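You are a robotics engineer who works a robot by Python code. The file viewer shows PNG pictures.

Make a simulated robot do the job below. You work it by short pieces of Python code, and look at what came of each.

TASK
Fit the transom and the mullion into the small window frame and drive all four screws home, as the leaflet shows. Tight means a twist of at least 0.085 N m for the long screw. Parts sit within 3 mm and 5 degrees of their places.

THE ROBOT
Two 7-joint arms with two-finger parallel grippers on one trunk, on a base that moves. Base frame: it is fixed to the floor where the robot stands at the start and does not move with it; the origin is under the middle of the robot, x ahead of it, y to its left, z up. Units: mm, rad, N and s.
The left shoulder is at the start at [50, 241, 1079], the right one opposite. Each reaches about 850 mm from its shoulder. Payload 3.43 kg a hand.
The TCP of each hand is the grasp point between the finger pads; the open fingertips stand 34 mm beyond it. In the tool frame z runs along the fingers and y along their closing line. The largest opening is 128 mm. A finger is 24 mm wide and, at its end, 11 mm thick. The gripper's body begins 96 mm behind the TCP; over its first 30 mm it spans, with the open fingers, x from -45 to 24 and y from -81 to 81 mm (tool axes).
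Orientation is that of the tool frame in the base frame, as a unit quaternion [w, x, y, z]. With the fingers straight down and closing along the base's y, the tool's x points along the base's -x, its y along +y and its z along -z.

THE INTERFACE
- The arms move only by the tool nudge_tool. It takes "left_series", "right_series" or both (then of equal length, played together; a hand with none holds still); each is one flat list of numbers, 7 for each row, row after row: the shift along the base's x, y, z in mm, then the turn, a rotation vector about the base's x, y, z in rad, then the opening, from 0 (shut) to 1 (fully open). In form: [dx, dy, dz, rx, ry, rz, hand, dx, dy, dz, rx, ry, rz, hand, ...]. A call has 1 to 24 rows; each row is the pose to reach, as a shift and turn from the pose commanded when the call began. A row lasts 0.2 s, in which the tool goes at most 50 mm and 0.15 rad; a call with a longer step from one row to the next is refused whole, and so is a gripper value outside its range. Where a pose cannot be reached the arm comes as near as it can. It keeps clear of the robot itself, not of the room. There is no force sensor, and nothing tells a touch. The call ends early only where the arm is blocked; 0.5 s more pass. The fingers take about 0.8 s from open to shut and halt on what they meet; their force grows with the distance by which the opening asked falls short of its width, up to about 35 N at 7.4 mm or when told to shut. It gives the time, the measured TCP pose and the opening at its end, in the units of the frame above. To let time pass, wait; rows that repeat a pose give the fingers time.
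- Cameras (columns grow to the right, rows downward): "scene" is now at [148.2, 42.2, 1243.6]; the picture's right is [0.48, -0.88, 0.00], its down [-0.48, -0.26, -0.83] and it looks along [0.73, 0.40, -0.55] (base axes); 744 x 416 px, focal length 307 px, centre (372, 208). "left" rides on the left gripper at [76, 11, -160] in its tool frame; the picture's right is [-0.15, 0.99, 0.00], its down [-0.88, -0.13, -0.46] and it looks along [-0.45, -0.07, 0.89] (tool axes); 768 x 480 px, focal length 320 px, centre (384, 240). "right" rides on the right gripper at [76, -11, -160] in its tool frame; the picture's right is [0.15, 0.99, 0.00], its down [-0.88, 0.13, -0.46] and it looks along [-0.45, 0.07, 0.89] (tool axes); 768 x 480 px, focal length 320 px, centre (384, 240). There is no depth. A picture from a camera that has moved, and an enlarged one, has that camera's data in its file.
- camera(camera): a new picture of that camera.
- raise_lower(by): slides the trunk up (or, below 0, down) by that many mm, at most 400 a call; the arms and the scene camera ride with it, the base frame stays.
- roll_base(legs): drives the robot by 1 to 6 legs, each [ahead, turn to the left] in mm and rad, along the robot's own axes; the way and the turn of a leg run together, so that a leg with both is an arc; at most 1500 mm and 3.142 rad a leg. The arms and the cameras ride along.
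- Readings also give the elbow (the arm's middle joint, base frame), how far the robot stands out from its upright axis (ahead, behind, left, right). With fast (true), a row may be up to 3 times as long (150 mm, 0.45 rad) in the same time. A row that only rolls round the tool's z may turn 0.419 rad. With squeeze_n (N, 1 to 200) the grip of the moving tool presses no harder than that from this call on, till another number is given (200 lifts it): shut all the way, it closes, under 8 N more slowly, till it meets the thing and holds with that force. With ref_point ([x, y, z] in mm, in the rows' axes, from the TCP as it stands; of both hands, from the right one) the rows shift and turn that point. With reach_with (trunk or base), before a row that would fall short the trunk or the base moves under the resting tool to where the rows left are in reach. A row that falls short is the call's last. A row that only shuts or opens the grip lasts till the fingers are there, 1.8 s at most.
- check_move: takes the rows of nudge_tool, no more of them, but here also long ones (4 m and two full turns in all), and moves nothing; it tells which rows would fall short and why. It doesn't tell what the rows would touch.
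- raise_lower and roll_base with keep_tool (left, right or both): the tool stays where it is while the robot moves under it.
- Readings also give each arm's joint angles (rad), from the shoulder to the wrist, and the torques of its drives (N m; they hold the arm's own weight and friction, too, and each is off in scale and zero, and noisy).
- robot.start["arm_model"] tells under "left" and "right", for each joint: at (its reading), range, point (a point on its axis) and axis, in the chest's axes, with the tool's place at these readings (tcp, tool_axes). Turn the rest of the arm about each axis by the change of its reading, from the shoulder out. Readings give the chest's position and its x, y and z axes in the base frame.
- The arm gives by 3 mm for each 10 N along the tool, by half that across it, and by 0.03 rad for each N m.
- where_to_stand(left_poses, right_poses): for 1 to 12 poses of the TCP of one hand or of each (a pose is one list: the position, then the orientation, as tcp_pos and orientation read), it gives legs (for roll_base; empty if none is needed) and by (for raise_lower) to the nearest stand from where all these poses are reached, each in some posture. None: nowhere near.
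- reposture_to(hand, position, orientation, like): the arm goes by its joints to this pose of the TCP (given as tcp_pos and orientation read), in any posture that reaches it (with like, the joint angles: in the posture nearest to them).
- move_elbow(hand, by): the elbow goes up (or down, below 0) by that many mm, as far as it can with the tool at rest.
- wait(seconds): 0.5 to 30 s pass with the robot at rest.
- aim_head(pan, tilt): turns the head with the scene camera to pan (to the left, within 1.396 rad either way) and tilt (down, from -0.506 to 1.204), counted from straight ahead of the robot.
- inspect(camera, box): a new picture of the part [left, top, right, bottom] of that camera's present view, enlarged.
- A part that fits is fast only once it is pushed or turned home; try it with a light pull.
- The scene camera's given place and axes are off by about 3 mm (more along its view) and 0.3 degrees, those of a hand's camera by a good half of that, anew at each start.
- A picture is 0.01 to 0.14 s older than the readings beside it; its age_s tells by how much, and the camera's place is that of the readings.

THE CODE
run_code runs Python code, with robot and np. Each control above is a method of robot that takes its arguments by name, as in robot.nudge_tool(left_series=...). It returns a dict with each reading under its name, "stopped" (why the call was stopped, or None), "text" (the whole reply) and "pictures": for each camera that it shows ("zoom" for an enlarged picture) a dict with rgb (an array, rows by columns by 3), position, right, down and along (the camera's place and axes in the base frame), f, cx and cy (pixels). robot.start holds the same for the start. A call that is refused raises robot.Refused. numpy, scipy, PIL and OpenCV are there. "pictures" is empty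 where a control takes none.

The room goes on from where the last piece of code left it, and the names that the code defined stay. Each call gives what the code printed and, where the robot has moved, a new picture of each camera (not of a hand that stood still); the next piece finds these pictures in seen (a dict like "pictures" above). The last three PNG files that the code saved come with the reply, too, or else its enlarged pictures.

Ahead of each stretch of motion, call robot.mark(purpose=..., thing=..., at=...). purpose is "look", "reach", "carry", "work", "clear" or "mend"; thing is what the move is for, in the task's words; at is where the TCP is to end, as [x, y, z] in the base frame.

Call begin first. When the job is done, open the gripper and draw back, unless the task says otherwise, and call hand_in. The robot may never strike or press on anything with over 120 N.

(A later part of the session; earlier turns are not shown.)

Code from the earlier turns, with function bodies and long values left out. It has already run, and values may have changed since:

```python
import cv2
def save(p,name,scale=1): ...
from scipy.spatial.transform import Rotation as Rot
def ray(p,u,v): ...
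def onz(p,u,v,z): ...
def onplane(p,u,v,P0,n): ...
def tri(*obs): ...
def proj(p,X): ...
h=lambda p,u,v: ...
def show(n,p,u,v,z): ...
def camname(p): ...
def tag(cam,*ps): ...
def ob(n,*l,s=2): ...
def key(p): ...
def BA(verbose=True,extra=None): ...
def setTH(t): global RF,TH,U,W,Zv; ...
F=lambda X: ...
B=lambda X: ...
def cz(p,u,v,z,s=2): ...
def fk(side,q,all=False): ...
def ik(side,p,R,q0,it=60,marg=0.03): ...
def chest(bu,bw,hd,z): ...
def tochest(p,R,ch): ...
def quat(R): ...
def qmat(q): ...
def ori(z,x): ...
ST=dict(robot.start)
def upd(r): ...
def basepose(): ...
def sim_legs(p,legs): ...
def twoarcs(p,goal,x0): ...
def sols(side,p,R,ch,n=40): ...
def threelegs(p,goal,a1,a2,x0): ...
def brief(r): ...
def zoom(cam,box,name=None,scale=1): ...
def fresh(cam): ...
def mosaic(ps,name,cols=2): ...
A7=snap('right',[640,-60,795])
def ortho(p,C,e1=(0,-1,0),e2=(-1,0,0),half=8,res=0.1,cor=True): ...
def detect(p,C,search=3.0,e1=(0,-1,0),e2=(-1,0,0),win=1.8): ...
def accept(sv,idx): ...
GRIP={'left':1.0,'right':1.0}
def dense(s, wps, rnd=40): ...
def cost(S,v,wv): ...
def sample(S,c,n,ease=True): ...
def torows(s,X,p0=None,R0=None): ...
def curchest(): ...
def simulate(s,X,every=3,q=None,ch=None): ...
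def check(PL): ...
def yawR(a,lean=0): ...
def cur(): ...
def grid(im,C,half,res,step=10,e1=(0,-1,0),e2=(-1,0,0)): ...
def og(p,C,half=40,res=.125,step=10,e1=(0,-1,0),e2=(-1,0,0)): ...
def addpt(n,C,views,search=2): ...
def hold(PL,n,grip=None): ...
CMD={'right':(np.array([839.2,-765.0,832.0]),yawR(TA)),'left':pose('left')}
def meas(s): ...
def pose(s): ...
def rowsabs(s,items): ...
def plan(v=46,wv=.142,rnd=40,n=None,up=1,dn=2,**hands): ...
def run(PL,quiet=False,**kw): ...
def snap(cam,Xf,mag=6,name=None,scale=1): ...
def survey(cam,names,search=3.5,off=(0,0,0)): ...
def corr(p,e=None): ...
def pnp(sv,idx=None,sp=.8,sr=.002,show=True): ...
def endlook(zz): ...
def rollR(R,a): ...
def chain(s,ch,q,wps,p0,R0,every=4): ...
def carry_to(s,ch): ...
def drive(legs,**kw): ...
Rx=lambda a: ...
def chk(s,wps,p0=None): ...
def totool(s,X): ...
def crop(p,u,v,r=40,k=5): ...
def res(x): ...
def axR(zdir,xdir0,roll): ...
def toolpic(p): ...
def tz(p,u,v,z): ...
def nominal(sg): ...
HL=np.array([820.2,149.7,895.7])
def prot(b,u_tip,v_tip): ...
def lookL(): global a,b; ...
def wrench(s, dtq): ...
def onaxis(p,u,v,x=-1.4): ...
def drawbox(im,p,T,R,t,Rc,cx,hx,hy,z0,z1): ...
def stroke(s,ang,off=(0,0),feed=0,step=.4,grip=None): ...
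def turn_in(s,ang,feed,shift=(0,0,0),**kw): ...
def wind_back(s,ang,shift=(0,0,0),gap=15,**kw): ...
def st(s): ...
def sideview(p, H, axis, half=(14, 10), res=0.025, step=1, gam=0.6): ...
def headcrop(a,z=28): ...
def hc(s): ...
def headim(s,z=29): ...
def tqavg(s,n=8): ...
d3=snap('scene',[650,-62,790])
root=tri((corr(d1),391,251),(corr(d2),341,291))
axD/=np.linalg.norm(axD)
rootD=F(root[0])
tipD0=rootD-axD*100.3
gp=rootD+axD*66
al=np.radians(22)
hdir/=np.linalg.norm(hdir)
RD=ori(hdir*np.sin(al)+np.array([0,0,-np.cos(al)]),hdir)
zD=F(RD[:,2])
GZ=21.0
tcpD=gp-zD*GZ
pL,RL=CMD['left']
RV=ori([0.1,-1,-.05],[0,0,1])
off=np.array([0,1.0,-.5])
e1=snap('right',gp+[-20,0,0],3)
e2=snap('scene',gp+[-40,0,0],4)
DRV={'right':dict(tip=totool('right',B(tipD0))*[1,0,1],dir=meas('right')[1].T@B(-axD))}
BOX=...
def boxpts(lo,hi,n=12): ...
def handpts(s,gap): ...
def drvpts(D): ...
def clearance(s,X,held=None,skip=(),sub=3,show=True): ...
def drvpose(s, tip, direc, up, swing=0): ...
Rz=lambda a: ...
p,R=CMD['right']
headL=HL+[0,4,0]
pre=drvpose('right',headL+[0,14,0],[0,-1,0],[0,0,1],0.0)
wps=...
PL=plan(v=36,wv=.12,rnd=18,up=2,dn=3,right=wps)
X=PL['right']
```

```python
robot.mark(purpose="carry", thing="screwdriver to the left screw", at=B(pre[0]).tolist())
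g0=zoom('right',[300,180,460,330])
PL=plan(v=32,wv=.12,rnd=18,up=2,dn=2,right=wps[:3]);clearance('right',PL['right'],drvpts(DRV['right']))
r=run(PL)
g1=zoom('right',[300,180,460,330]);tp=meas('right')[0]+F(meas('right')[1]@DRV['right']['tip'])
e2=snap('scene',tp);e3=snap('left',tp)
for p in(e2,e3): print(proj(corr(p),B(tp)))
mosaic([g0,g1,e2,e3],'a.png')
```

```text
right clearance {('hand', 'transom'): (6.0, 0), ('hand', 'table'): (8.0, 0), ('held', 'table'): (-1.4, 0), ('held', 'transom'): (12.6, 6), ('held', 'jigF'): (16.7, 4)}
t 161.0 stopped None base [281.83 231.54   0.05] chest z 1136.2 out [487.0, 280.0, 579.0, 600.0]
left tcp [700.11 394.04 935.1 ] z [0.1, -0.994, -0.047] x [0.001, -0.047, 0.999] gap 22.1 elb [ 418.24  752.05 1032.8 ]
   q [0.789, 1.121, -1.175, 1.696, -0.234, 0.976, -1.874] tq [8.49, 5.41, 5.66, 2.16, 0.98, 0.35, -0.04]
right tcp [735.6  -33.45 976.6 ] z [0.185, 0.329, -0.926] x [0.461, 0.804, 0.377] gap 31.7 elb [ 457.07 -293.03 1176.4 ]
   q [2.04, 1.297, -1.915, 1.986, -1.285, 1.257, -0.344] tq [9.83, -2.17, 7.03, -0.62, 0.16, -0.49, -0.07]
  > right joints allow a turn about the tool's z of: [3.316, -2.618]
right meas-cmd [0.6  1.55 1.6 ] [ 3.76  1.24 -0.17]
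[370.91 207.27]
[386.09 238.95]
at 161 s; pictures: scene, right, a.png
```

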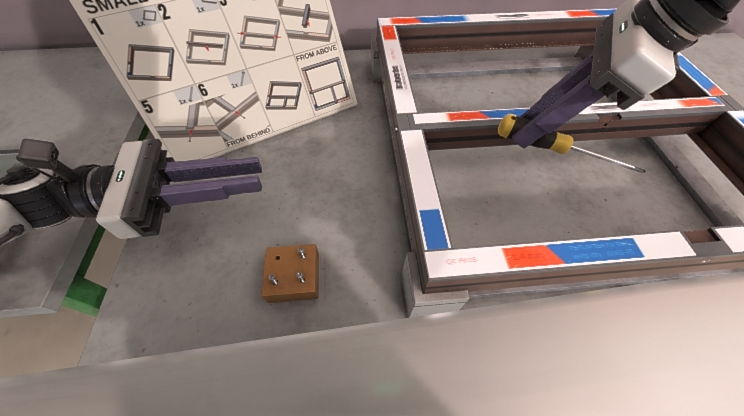

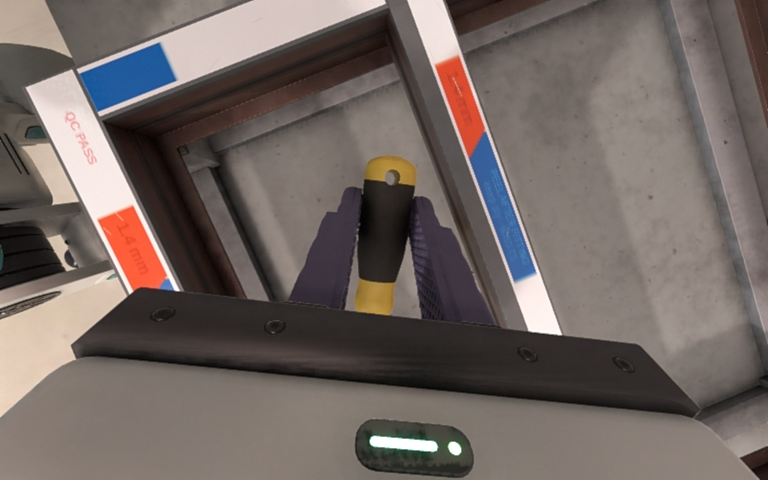

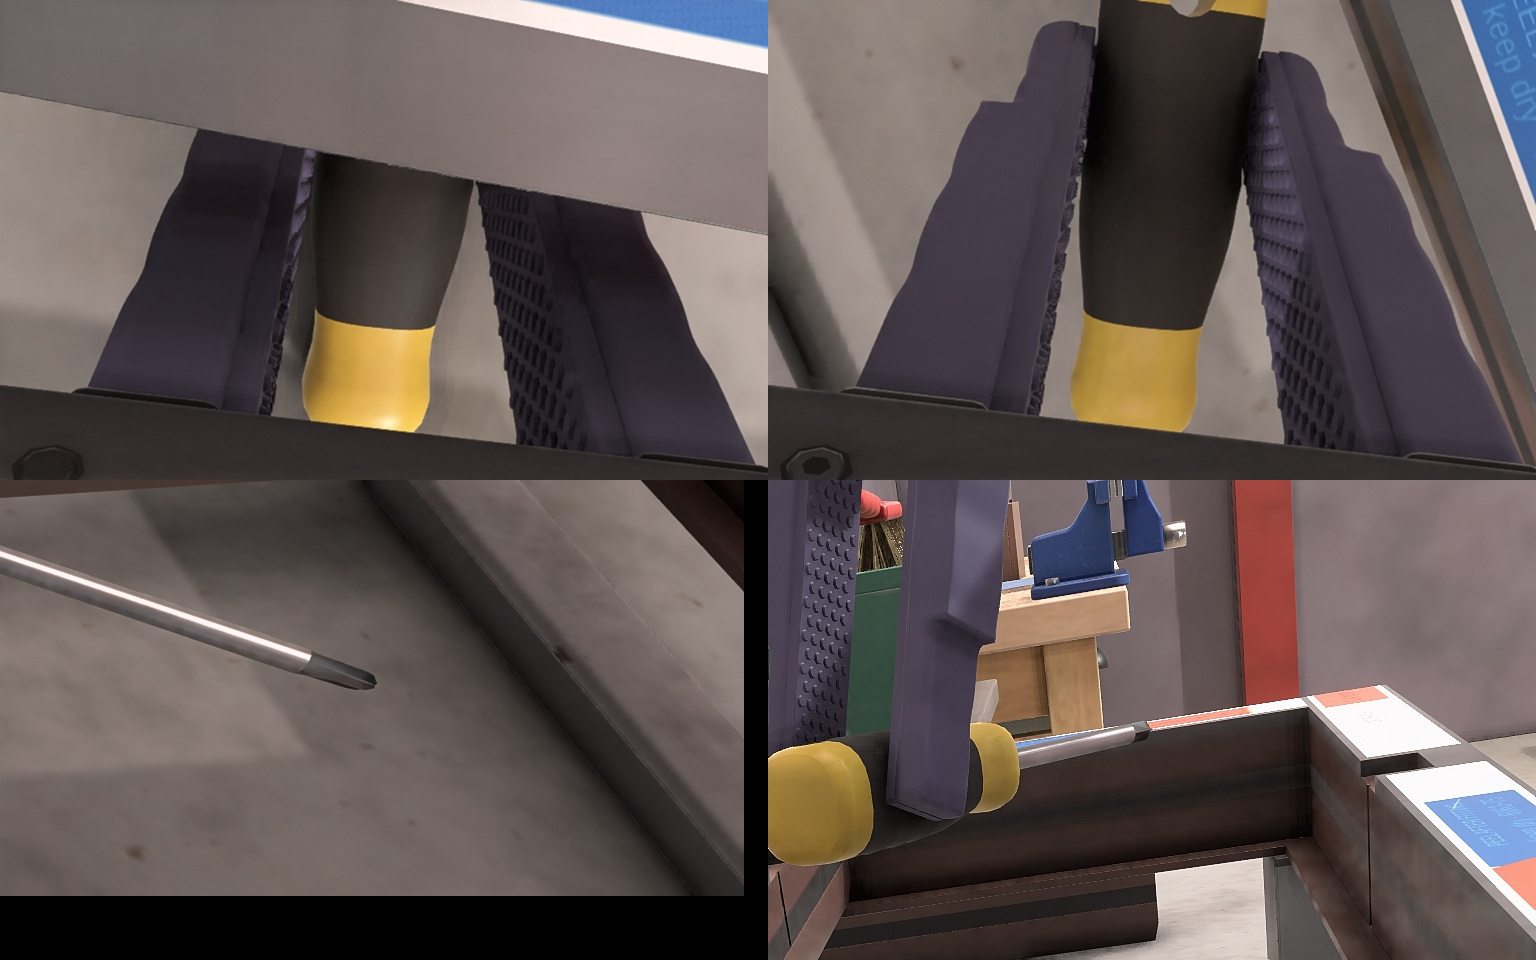

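```python
def big(p,X,r=30,k=10,gam=.55):
    u,v=proj(corr(p),B(X)).round().astype(int);im=np.asarray(p['rgb']);M=np.array([[k,0,-(u-r)*k+(k-1)/2],[0,k,-(v-r)*k+(k-1)/2]],float)
    o=cv2.warpAffine(im,M,(2*r*k,2*r*k),flags=cv2.INTER_CUBIC);o=np.clip(255*(o/255.)**gam,0,255).astype(np.uint8)
    for t in range(0,2*r,10):
        cv2.line(o,(t*k,0),(t*k,8),(0,255,0),1);cv2.putText(o,str(u-r+t),(t*k+2,18),0,.35,(255,255,0),1)
        cv2.line(o,(0,t*k),(8,t*k),(0,255,0),1);cv2.putText(o,str(v-r+t),(10,t*k+4),0,.35,(255,255,0),1)
    return o
hL=snap('left',headL)
def faceview(p,C,n,half=7,res=.025,gam=.55):
    n=np.array(n,float);e1=np.cross(-n,[0,0,1.]);im=ortho(p,C,e1,(0,0,-1),half,res);im=np.clip(255*(im/255.)**gam,0,255).astype(np.uint8)
    c=im.shape[0]//2
    for k in range(-half,half+1):
        x=int(c+k/res);L=14 if k==0 else 6
        cv2.line(im,(x,0),(x,L),(0,255,0),1);cv2.line(im,(0,x),(L,x),(0,255,0),1)
    return im
mosaic([big(e2,tp+[7,12,1],50,6),faceview(hL,headL,[0,1,0]),big(A7,[644,-67.7,787.5],50,6),big(d3,[644,-67.7,787.5],50,6)],'a.png')
```

```text
at 161 s; pictures: a.png
```

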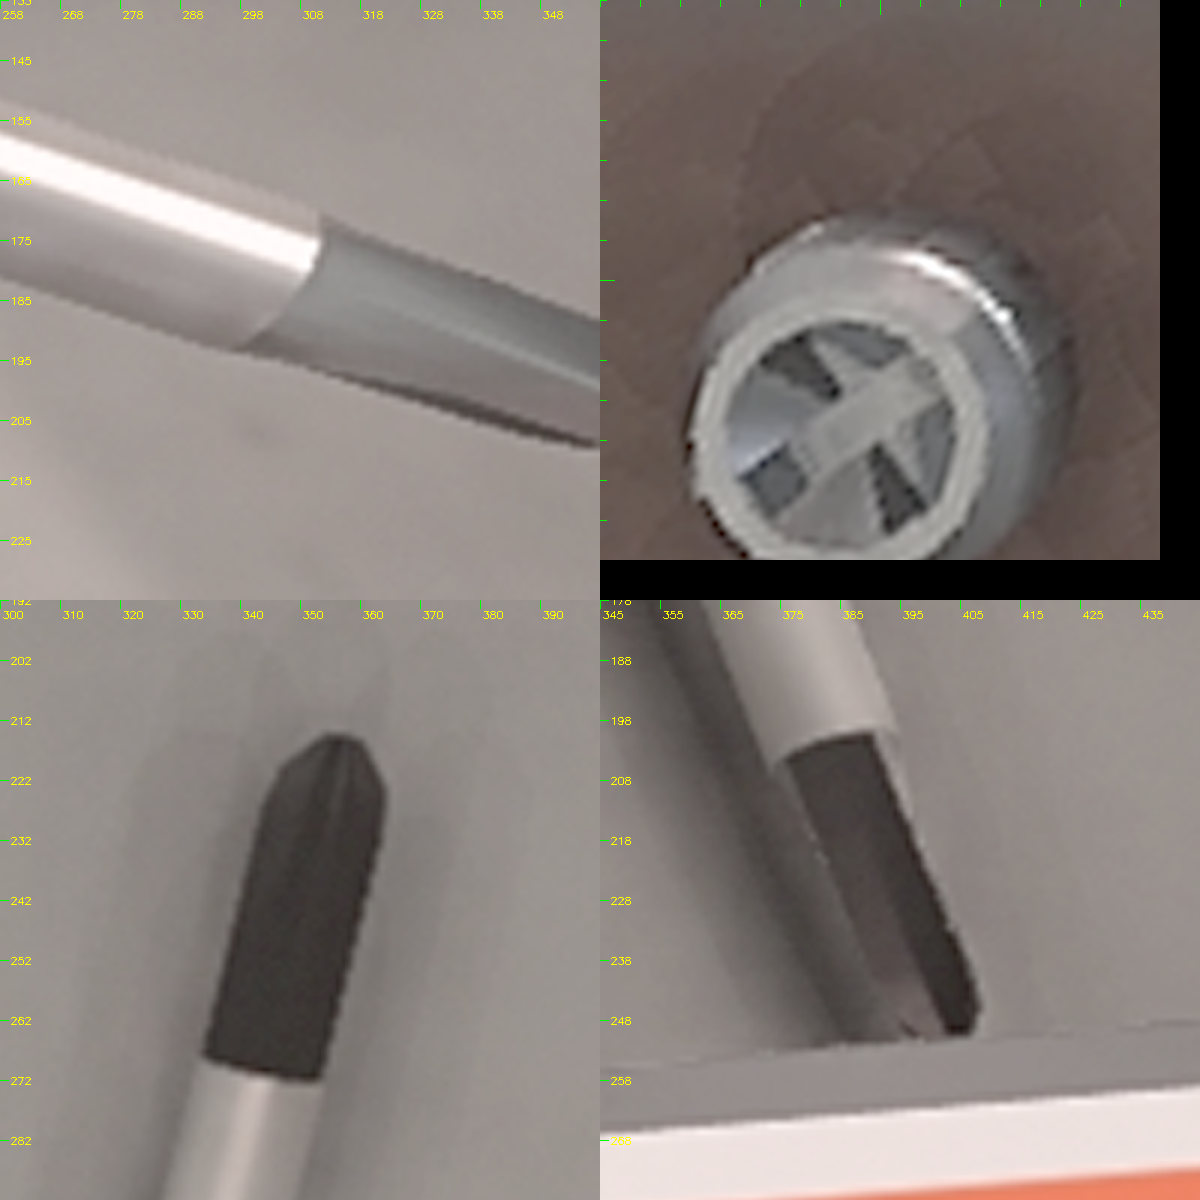

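```python
PL=plan(v=40,wv=.12,rnd=25,up=2,dn=3,right=wps[3:]);print(len(PL['right']));clearance('right',PL['right'],drvpts(DRV['right']))
r=run(PL)
def lookD(H,n,cams=('scene','left')):
    global DV
    DV={c:snap(c,H+np.array(n)*15) for c in cams}
    mosaic([DV[c] for c in cams]+[big(DV[c],H+np.array(n)*5,60,4) for c in cams],'a.png')
lookD(headL,[0,1,0])
```

```text
14
right clearance {('held', 'left'): (14.7, 13)}
t 164.3 stopped None base [281.83 230.81   0.05] chest z 1138.3 out [607.0, 280.0, 578.0, 305.0]
left tcp [699.53 392.75 935.1 ] z [0.103, -0.993, -0.048] x [0.002, -0.048, 0.999] gap 22.1 elb [ 419.07  749.52 1035.3 ]
   q [0.784, 1.117, -1.176, 1.689, -0.234, 0.977, -1.881] tq [8.65, 5.51, 5.71, 2.3, 0.96, 0.35, -0.02]
right tcp [819.   329.07 918.7 ] z [0.003, 0.288, -0.958] x [-0.006, 0.958, 0.288] gap 31.7 elb [ 652.3    13.15 1175.2 ]
   q [1.702, 0.051, -1.787, 1.068, -1.199, 1.199, -0.569] tq [17.12, 1.59, 6.11, -0.98, 0.15, -0.4, -0.09]
  > right joints allow a turn about the tool's z of: [3.84, -2.443]
right meas-cmd [-1.2  -0.25  1.88] [-1.13 -4.99  4.62]
at 164 s; pictures: scene, right, a.png
```

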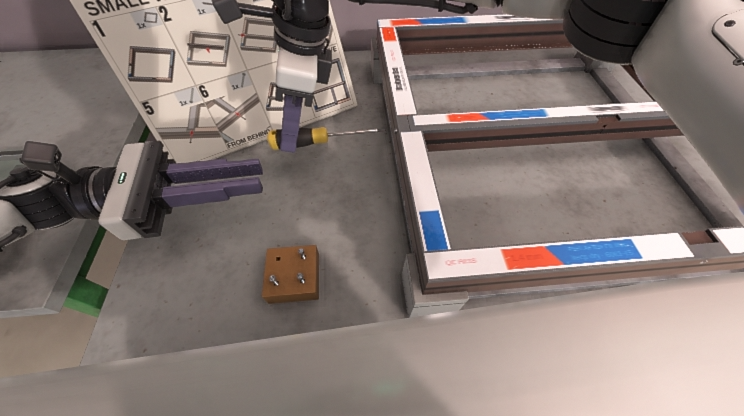

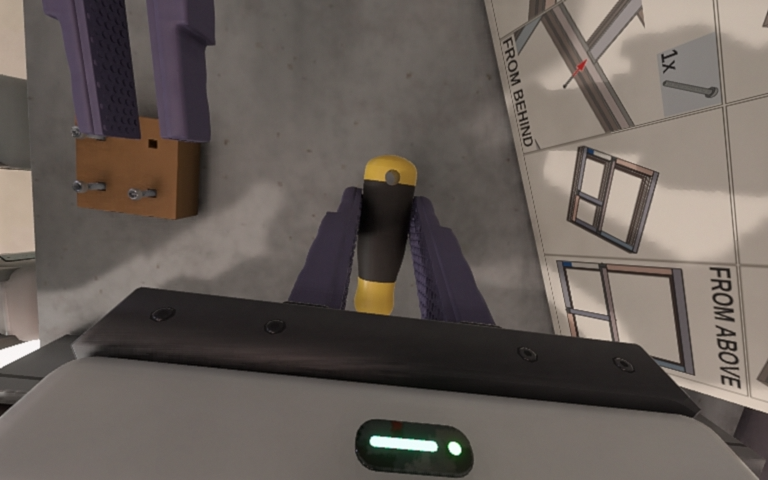

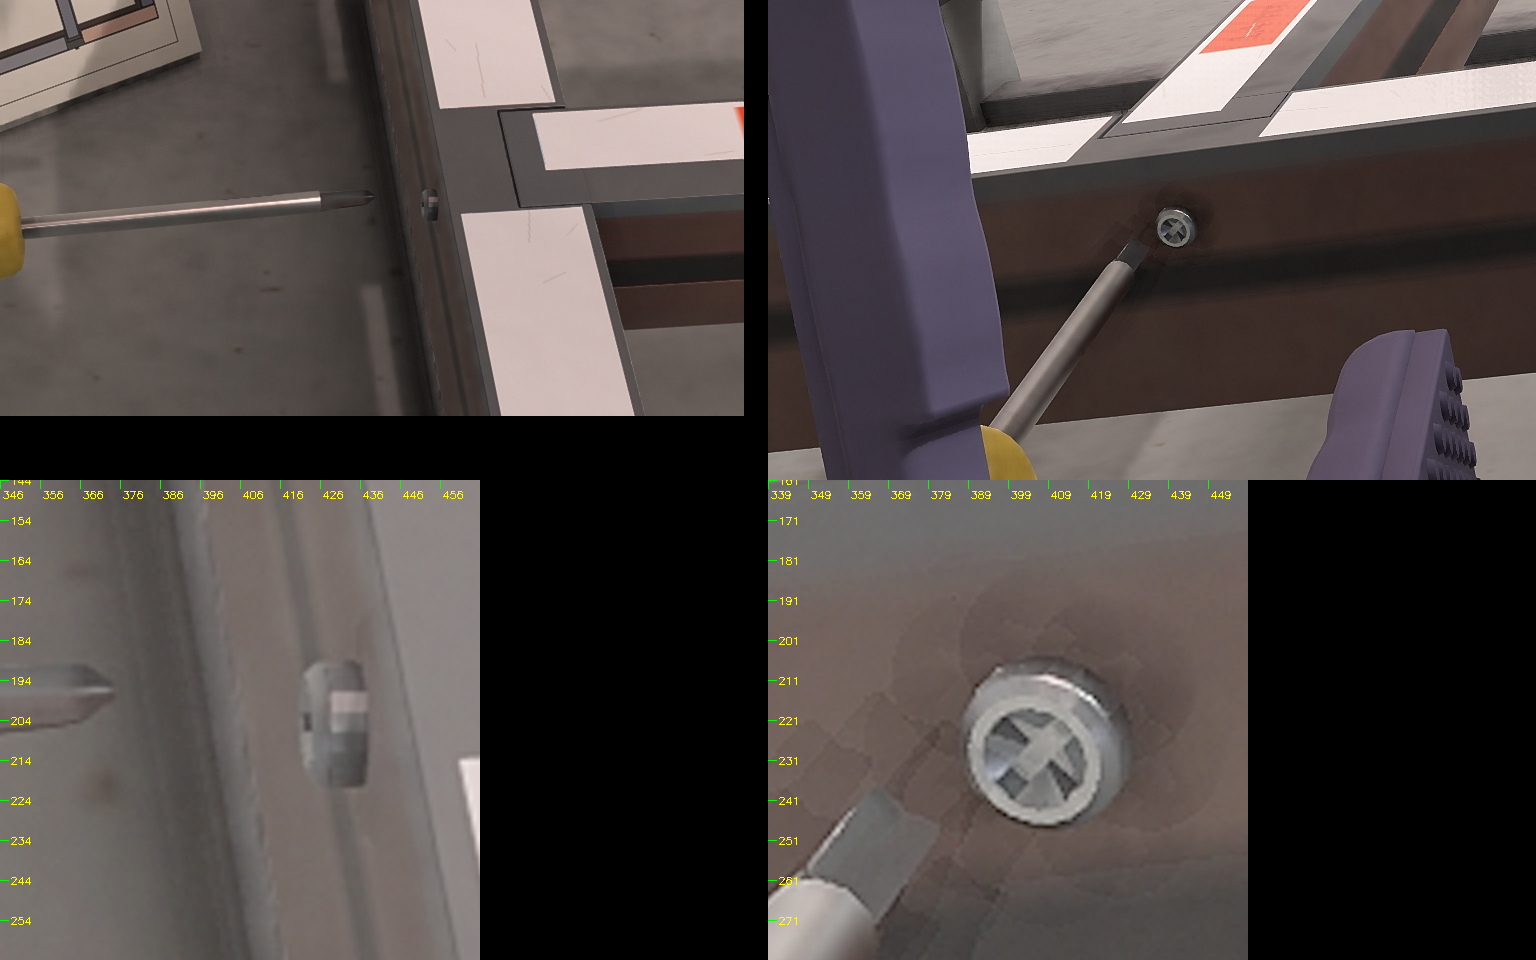

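```python
def shaftfit(p,P0,P1,wd=22):
    # centre line of a shaft between two rough pixels, from its two edges
    im=cv2.GaussianBlur(np.asarray(p['rgb']).astype(np.float32),(0,0),.8);P0=np.array(P0,float);P1=np.array(P1,float);d=P1-P0;d/=np.linalg.norm(d);n=np.array([-d[1],d[0]])
    ts=np.linspace(0,1,200);ss=np.arange(-wd,wd+.01,.25);Q=P0+ts[:,None,None]*(P1-P0)+ss[None,:,None]*n-.5
    return cv2.remap(im,Q[...,0].astype(np.float32),Q[...,1].astype(np.float32),cv2.INTER_LINEAR).astype(np.uint8)
def strip(p,P0,P1,wd=22):
    im=shaftfit(p,P0,P1,wd);im=np.clip(255*(im/255.)**.55,0,255).astype(np.uint8);im=cv2.resize(im,None,fx=2,fy=2);c=im.shape[1]//2
    for k in range(-wd+2,wd,2): cv2.line(im,(c+k*8,0),(c+k*8,10 if k%10 else 25),(0,255,0),1);cv2.line(im,(c+k*8,im.shape[0]-(10 if k%10 else 25)),(c+k*8,im.shape[0]),(0,255,0),1)
    cv2.line(im,(c,0),(c,im.shape[0]),(255,0,0),1);return im
mosaic([strip(DV['scene'],(315,200),(30,227.5)),strip(DV['left'],(352,274),(242,424))],'a.png')
def line3(*obs):
    ns=[];os_=[]
    for p,A,Bp in obs:
        o,d1=ray(corr(p),*A);_,d2=ray(corr(p),*Bp);n=np.cross(d1,d2);ns.append(n/np.linalg.norm(n));os_.append(o)
    d=np.linalg.svd(np.array(ns))[2][-1];P=np.linalg.lstsq(np.array(ns),np.array([n@o for n,o in zip(ns,os_)]),rcond=None)[0]
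    return F(P),F(d)
def online(p,uv,P,d):
    o,r=ray(corr(p),*uv);o=F(o);r=F(r);t=np.linalg.lstsq(np.array([d,-r]).T,o-P,rcond=None)[0];return P+d*t[0]
P,d=line3((DV['scene'],(315,200),(30,227.5)),(DV['left'],(352,274),(242,424)));d*=np.sign(-d[1])
tipW=online(DV['scene'],(375,197),P,d);hd=tri((corr(DV['scene']),423.3,205),(corr(DV['left']),406.5,231));print('dir',d*100,'tip',tipW,'head',F(hd[0]),hd[1],'off',F(hd[0])-tipW)
```

```text
dir [ 44.2  -81.7  -37.02] tip [964.39 145.64 767.91] head [821.9  153.01 892.21] [0.95 0.95] off [-142.49    7.37  124.3 ]
at 164 s; pictures: a.png
```

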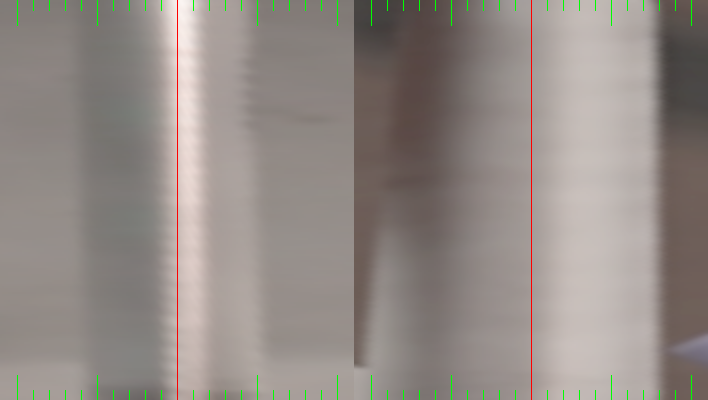

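```python
cs,cl=corr(DV['scene']),corr(DV['left'])
hd=F(tri((cs,423.3,205),(cl,406.5,231))[0]);bd=F(tri((cs,321,200.3),(cl,350.6,273.2))[0]);sh=F(tri((cs,364,197.7),(cl,368.2,248.8))[0])
print('head',hd,'boundary',bd-hd,'shoulder',sh-hd)
tipS=F(onplane(cs,375,197,B(sh),B([.68,0,-.73])));rootS=F(onplane(cs,23,228.7,B(sh),B([.68,0,-.73])));print('tip',tipS-hd,'dir',(tipS-rootS)/np.linalg.norm(tipS-rootS)*100)
print('by readings',meas('right')[0]+F(meas('right')[1]@DRV['right']['tip'])-headL)
```

```text
head [821.9  153.01 892.21] boundary [ 2.82 29.99  1.86] shoulder [ 2.56 17.37  2.36]
tip [ 2.99 14.13  2.76] dir [  2.12 -99.96   1.97]
by readings [-0.34 13.73  2.07]
at 164 s; pictures: none, as the robot has not moved
```

```python
Rm=CMD['right'][1]
tipCmd=CMD['right'][0]+F(Rm@DRV['right']['tip'])      # where the model has it (headL+14)
true_off=np.array([2.9,14.1,2.6])
DRV['right']['tip']=DRV['right']['tip']+Rm.T@B(headL+true_off-tipCmd)
dd=DRV['right']['dir']/np.linalg.norm(DRV['right']['dir'])+Rm.T@B([.027,0,.008]);DRV['right']['dir']=dd/np.linalg.norm(dd);print(DRV)
robot.mark(purpose="work", thing="left screw", at=B(drvpose('right',headL,[0,-1,0],[0,0,1])[0]).tolist())
def drvrows(s,H,n,up,items):
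    return rowsabs(s,[drvpose(s,H+np.array(o),-np.array(n,float),up,sw)+(0,) for o,sw in items])
r=run({'right':drvrows('right',headL,[0,1,0],[0,0,1],[([0,9,0],0),([0,4,0],0),([0,2,0],0)])})
lookD(headL,[0,1,0])
```

```text
{'right': {'tip': array([-159.99,    2.9 ,  -28.91]), 'dir': array([-0.95,  0.03, -0.3 ])}}
t 165.4 stopped None base [281.83 230.81   0.05] chest z 1138.3 out [609.0, 280.0, 578.0, 317.0]
left tcp [699.57 392.53 935.1 ] z [0.096, -0.994, -0.047] x [0.001, -0.047, 0.999] gap 22.1 elb [ 419.07  749.52 1035.3 ]
   q [0.784, 1.117, -1.176, 1.689, -0.234, 0.977, -1.881] tq [9.08, 6.07, 5.7, 2.33, 0.96, 0.33, -0.01]
right tcp [822.19 317.84 916.6 ] z [0.001, 0.29, -0.957] x [0.023, 0.957, 0.29] gap 31.7 elb [ 652.08    1.65 1176.3 ]
   q [1.702, 0.086, -1.791, 1.098, -1.201, 1.194, -0.55] tq [17.37, 1.51, 6.63, -1.25, 0.21, -0.31, -0.1]
  > right joints allow a turn about the tool's z of: [3.84, -2.443]
right meas-cmd [0.37 0.75 1.1 ] [-6.48 -2.32  4.56]
at 165 s; pictures: scene, right, a.png
```

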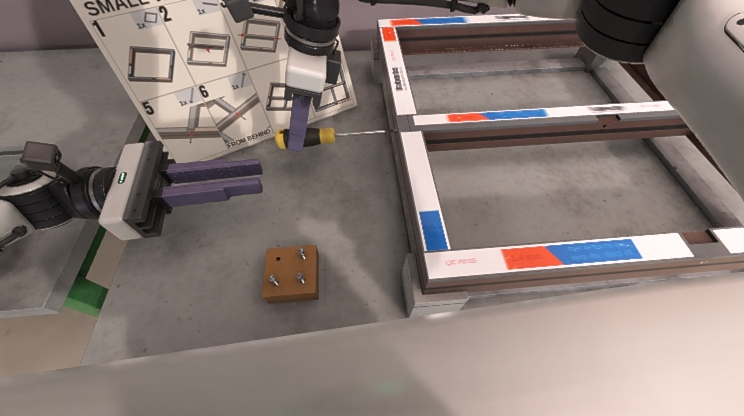

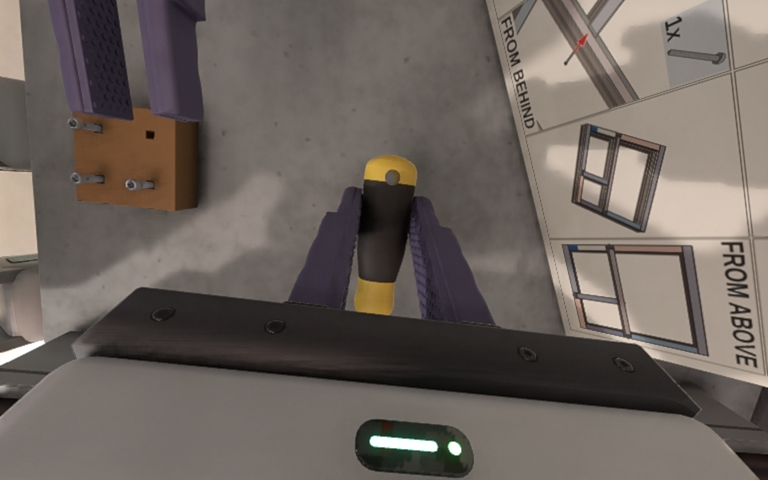

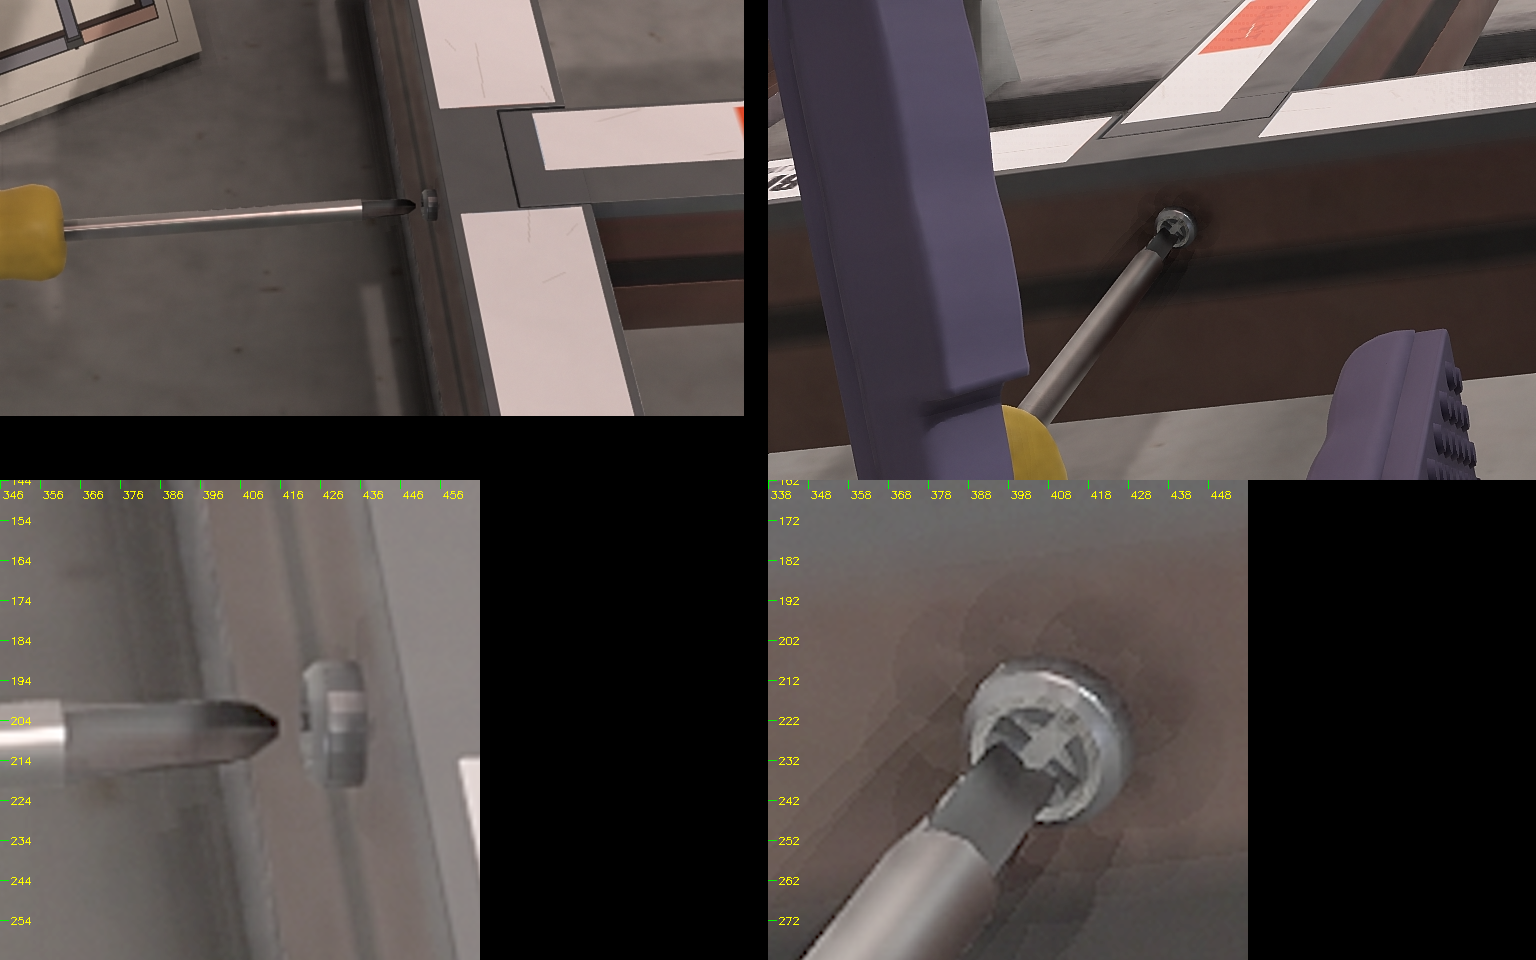

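```python
tq0=np.array(ST['right_joint torques'])
r=run({'right':drvrows('right',headL,[0,1,0],[0,0,1],[([0,0,0],0),([0,-2,0],0),([0,-4,0],0)])})
print('force',wrench('right',np.array(ST['right_joint torques'])-tq0))
lookD(headL,[0,1,0])
```

```text
t 166.3 stopped None base [281.79 231.03   0.05] chest z 1138.3 out [608.0, 280.0, 578.0, 321.0]
left tcp [699.56 392.85 935.1 ] z [0.096, -0.994, -0.047] x [0.001, -0.047, 0.999] gap 22.1 elb [ 417.06  753.02 1037.4 ]
   q [0.784, 1.117, -1.176, 1.689, -0.234, 0.977, -1.881] tq [9.03, 6.18, 5.81, 2.25, 0.98, 0.33, -0.02]
right tcp [822.06 313.08 916.6 ] z [0.003, 0.29, -0.957] x [0.02, 0.957, 0.29] gap 31.6 elb [ 654.39   -0.06 1172.8 ]
   q [1.703, 0.101, -1.791, 1.115, -1.203, 1.192, -0.55] tq [16.87, 1.75, 5.96, -1.51, 0.11, 0.14, -0.12]
  > right joints allow a turn about the tool's z of: [3.84, -2.443]
right meas-cmd [0.24 1.99 1.1 ] [-6.97 -5.5   6.91]
force [-0.5  -1.55 -0.56]
at 166 s; pictures: scene, right, a.png
```

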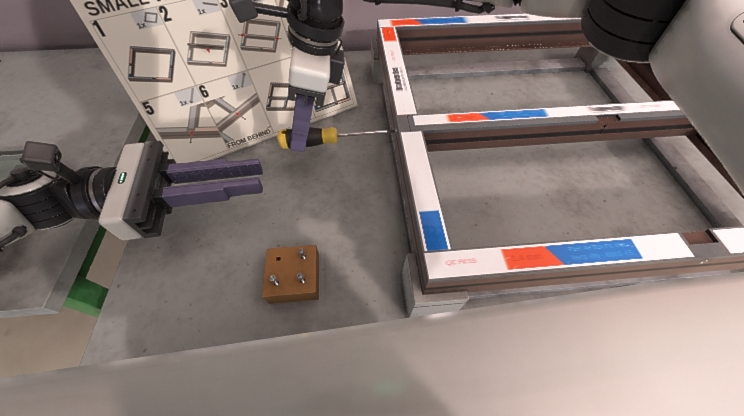

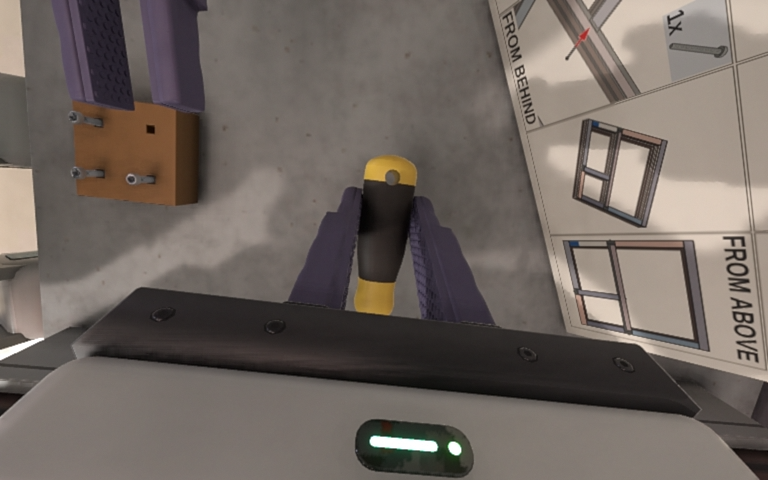

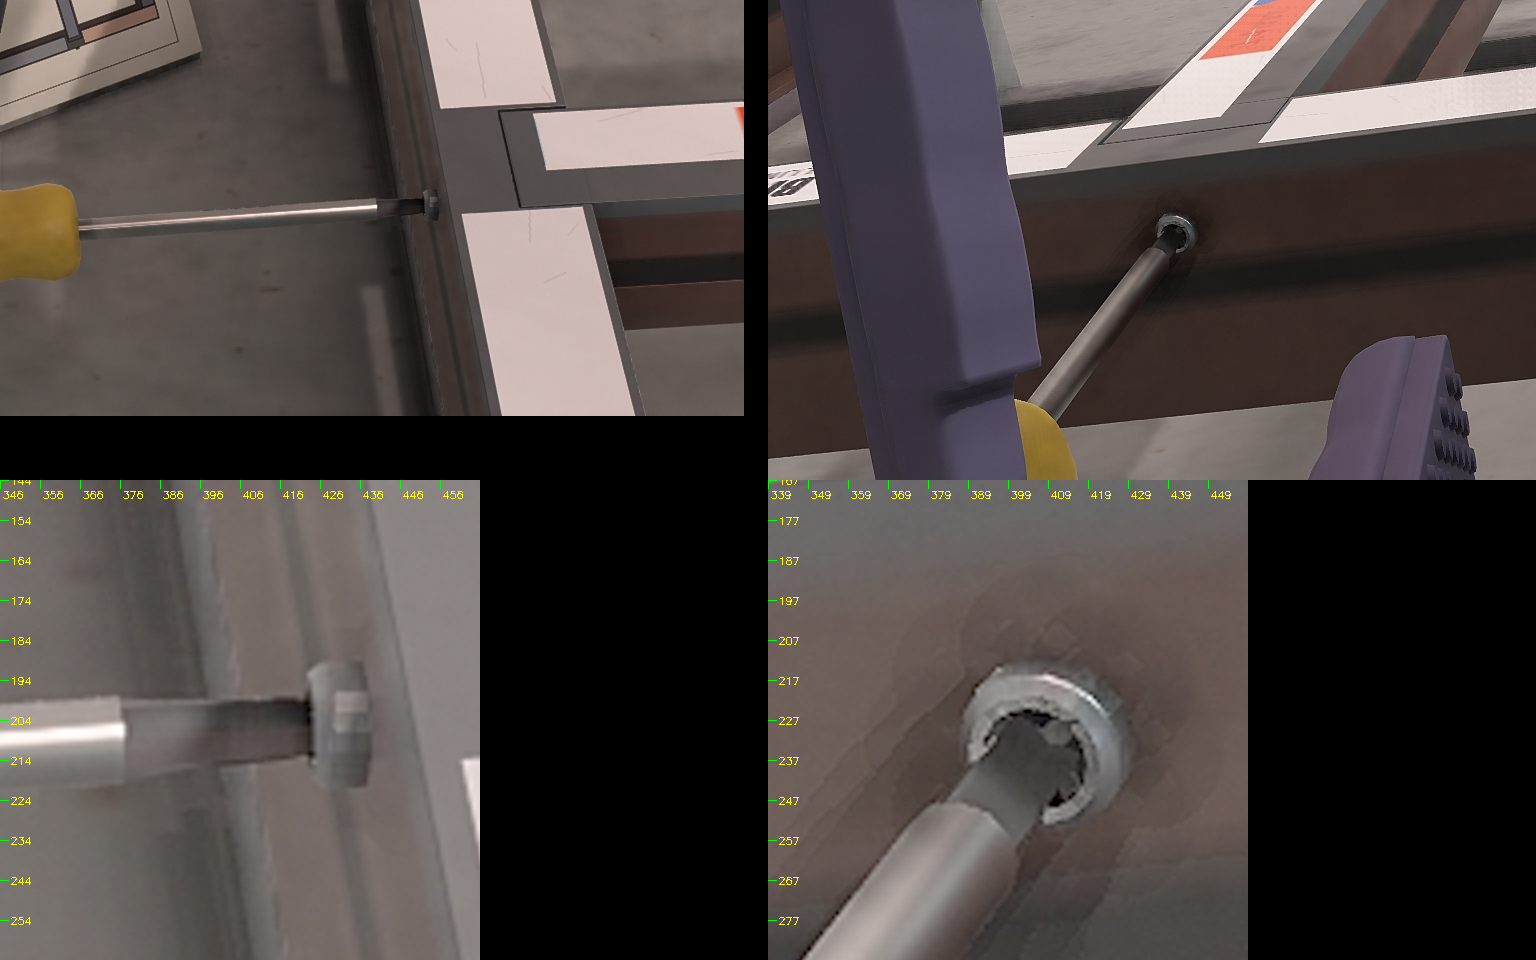

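```python
def armclear(s,q=None,ch=None,show=True):
    q=np.array(ST[s+'_joint angles']) if q is None else q;ch=ch or curchest();pts=F(ch[0]+fk(s,q,True)[2]@ch[1].T);out={}
    for nm,A,Bp,rad in(('upper',pts[1],pts[3],70),('fore',pts[3],pts[5],55)):
        P=A+np.linspace(0,1,20)[:,None]*(Bp-A)
        for bn,(lo,hi) in BOX.items():
            d=np.linalg.norm(np.maximum(np.maximum(np.array(lo)-P,P-np.array(hi)),0),axis=1).min()-rad
            if d<50: out[(nm,bn)]=round(float(d))
    return out
X=drvrows('right',headL,[0,1,0],[0,0,1],[([0,-7,0],np.radians(a)) for a in range(5,101,5)])
q=np.array(ST['right_joint angles'])
for i,x in enumerate(X):
    q=simulate('right',[x],0,q)
    if i%2: print(5*i+5,q,F(curchest()[0]+curchest()[1]@fk('right',q,True)[2][3]).round(0),armclear('right',q))
clearance('right',X);check({'right':X})
```

```text
10 [ 1.77  0.18 -1.86  1.36 -1.37  1.02 -0.37] [ 649.  -27. 1194.] {}
20 [ 1.84  0.2  -1.96  1.55 -1.59  0.89 -0.14] [ 644.  -34. 1214.] {}
30 [ 1.9   0.19 -2.04  1.7  -1.9   0.83  0.16] [ 640.  -31. 1229.] {}
40 [ 1.9   0.16 -2.1   1.82 -2.23  0.89  0.44] [ 641.  -25. 1229.] {}
50 [ 1.86  0.13 -2.14  1.9  -2.52  1.04  0.63] [ 645.  -15. 1216.] {}
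60 [ 1.8   0.08 -2.19  1.93 -2.75  1.21  0.75] [ 649.   -0. 1199.] {}
70 [ 1.92 -0.16 -2.44  1.93 -2.82  1.32  1.09] [ 631.   71. 1228.] {}
80 [ 1.88 -0.31 -2.54  1.87 -2.83  1.5   1.17] [ 621.  113. 1212.] {('fore', 'front'): 48, ('fore', 'left'): 48}
90 [ 1.8  -0.37 -2.54  1.8  -2.83  1.66  1.11] [ 619.  129. 1187.] {('fore', 'block'): 37}
100 [ 1.77 -0.37 -2.54  1.78 -2.83  1.76  1.06] [ 620.  131. 1180.] {('fore', 'block'): 30}
right clearance {('hand', 'block'): (-4.7, 19), ('hand', 'jigFL'): (22.0, 19), ('hand', 'table'): (6.2, 19)}
right hand would fall short: row 17, 18, 19, 20 (row 17: joint 3, 5 at its end (1 is at the shoulder); short by 3.0 mm and 0.087 rad; another posture of the arm reaches the last pose; with reach_with the robot looks for a place from which the rows are in reach)
at 166 s; pictures: scene
```

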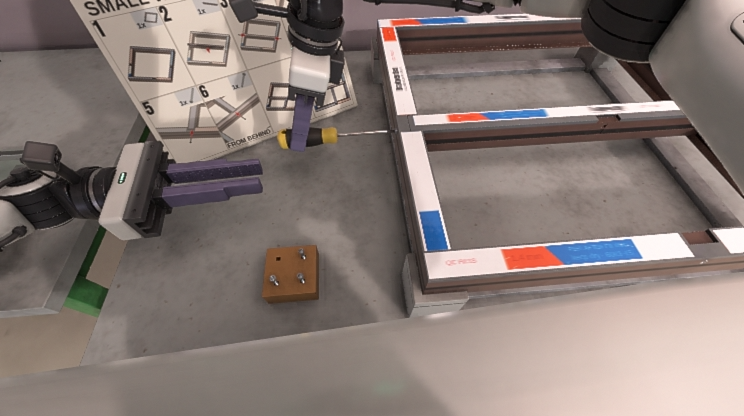

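```python
r=run({'right':drvrows('right',headL,[0,1,0],[0,0,1],[([0,-6,0],0),([0,-7.5,0],0)])},quiet=True)
print('force',wrench('right',np.array(ST['right_joint torques'])-tq0))
A0={c:big(snap(c,headL+[0,15,0]),headL+[0,3,0],40,6) for c in('scene','left')}
r=run({'right':drvrows('right',headL,[0,1,0],[0,0,1],[([0,-7.5,0],np.radians(a)) for a in (3,7,12,17,20)])})
A1_={c:big(snap(c,headL+[0,15,0]),headL+[0,3,0],40,6) for c in('scene','left')}
mosaic([A0['scene'],A0['left'],A1_['scene'],A1_['left']],'a.png')
```

```text
force [-1.41 -7.21 -0.45]
t 168.3 stopped None base [280.71 232.7    0.05] chest z 1138.8 out [574.0, 280.0, 579.0, 345.0]
left tcp [700.45 395.19 936.9 ] z [0.098, -0.994, -0.045] x [0.001, -0.045, 0.999] gap 22.1 elb [ 417.06  753.02 1037.4 ]
   q [0.785, 1.117, -1.175, 1.691, -0.234, 0.977, -1.88] tq [8.89, 6.2, 5.73, 2.43, 0.94, 0.28, 0.01]
right tcp [815.11 312.09 917.4 ] z [0.322, 0.303, -0.897] x [-0.08, 0.953, 0.293] gap 31.6 elb [ 644.12  -28.94 1214.8 ]
   q [1.848, 0.188, -1.962, 1.539, -1.576, 0.878, -0.15] tq [15.27, 3.8, 2.89, -2.27, -0.18, 2.26, 0.09]
  > right joints allow a turn about the tool's z of: [3.142, -2.793]
right meas-cmd [0.15 4.49 2.54] [5.46 3.39 6.77]
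at 168 s; pictures: scene, right, a.png
```

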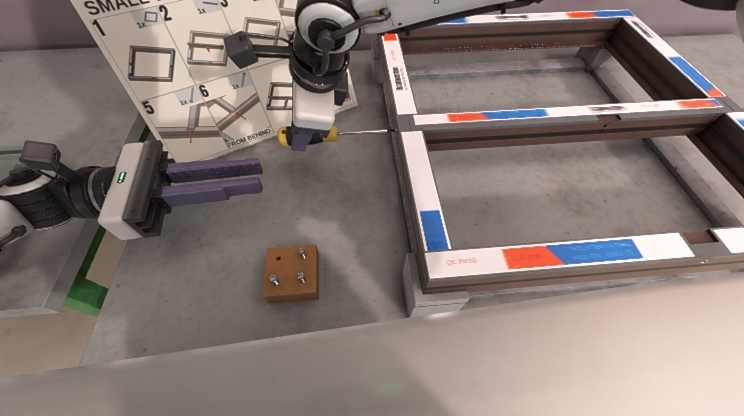

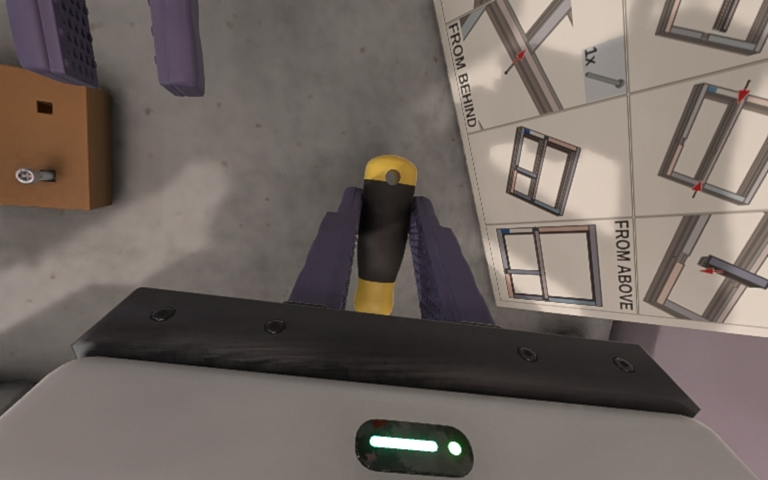

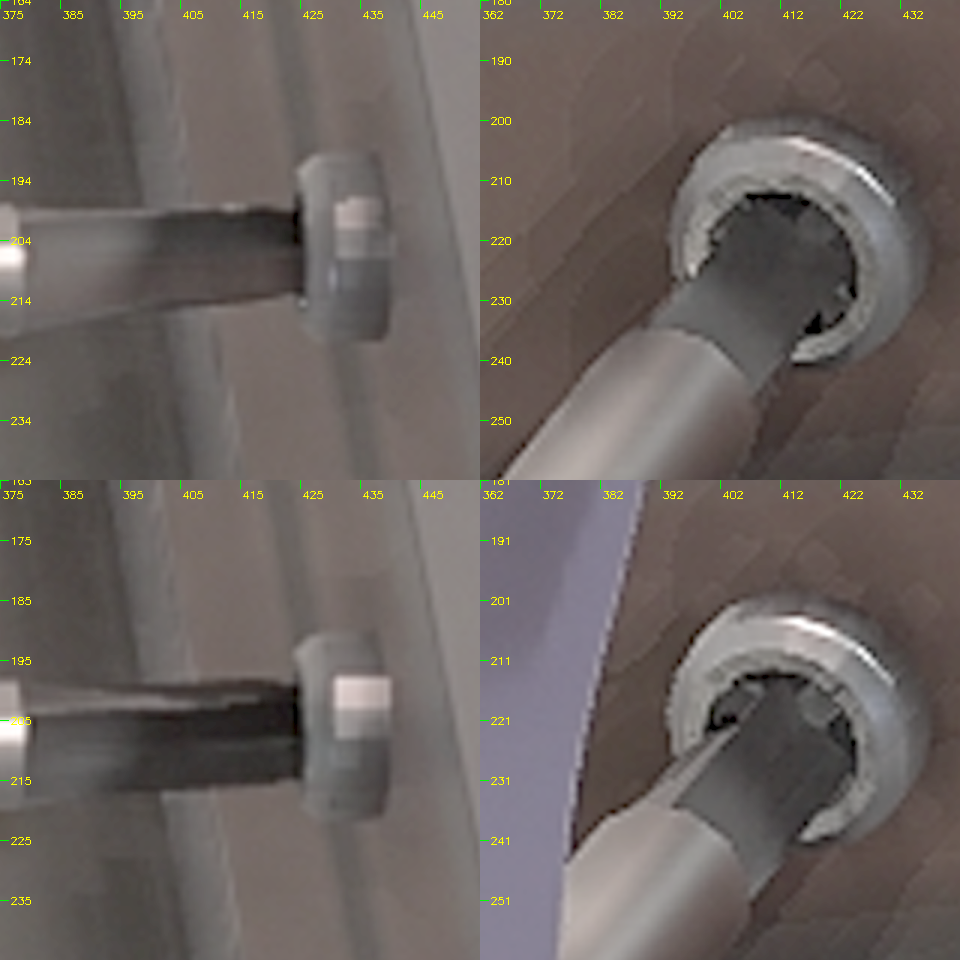

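```python
ims=[];RC=[zoom('right',[320,140,480,320])]
def tipmeas(s): return meas(s)[0]+F(meas(s)[1]@DRV[s]['tip'])
print('tip',tipmeas('right')-headL)
for angs in ((25,31,37,42,45),(49,53,56),(60,64,67),(71,75,78)):
    r=run({'right':drvrows('right',headL,[0,1,0],[0,0,1],[([0,-7.5,0],np.radians(a)) for a in angs])},quiet=True)
    print(angs[-1],'tip',tipmeas('right')-headL,ST['right_joint torques'],ST['right_finger_gap'],F(ST['right_elbow']))
    ims+=[big(snap(c,headL+[0,15,0]),headL+[0,3,0],40,4) for c in('scene','left')];RC.append(zoom('right',[320,140,480,320]))
    if r['stopped'] or 'short' in r['text']: break
mosaic(ims,'a.png',4);mosaic([RC[0],RC[-1]],'b.png')
```

```text
tip [ 1.18 -2.86  1.64]
45 tip [ 1.3  -2.69  0.55] [13.76, 4.53, 2.25, -2.26, 0.07, 2.65, -0.1] 31.6 [ 645.77  -17.55 1225.2 ]
56 tip [-0.36 -2.56  0.5 ] [12.79, 4.5, 2.9, -1.64, 0.39, 2.14, 0.03] 31.5 [ 646.15    0.25 1204.8 ]
67 tip [ 0.72 -3.33  1.13] [12.7, 3.88, 1.89, -1.85, 0.44, 2.46, 0.06] 31.5 [ 646.49   25.04 1200.9 ]
78 tip [ 0.67 -3.02  1.05] [12.8, 3.91, 0.62, -1.52, 0.78, 2.04, -0.09] 31.5 [ 622.86  109.29 1215.5 ]
at 173 s; pictures: scene, right, a.png, b.png
```

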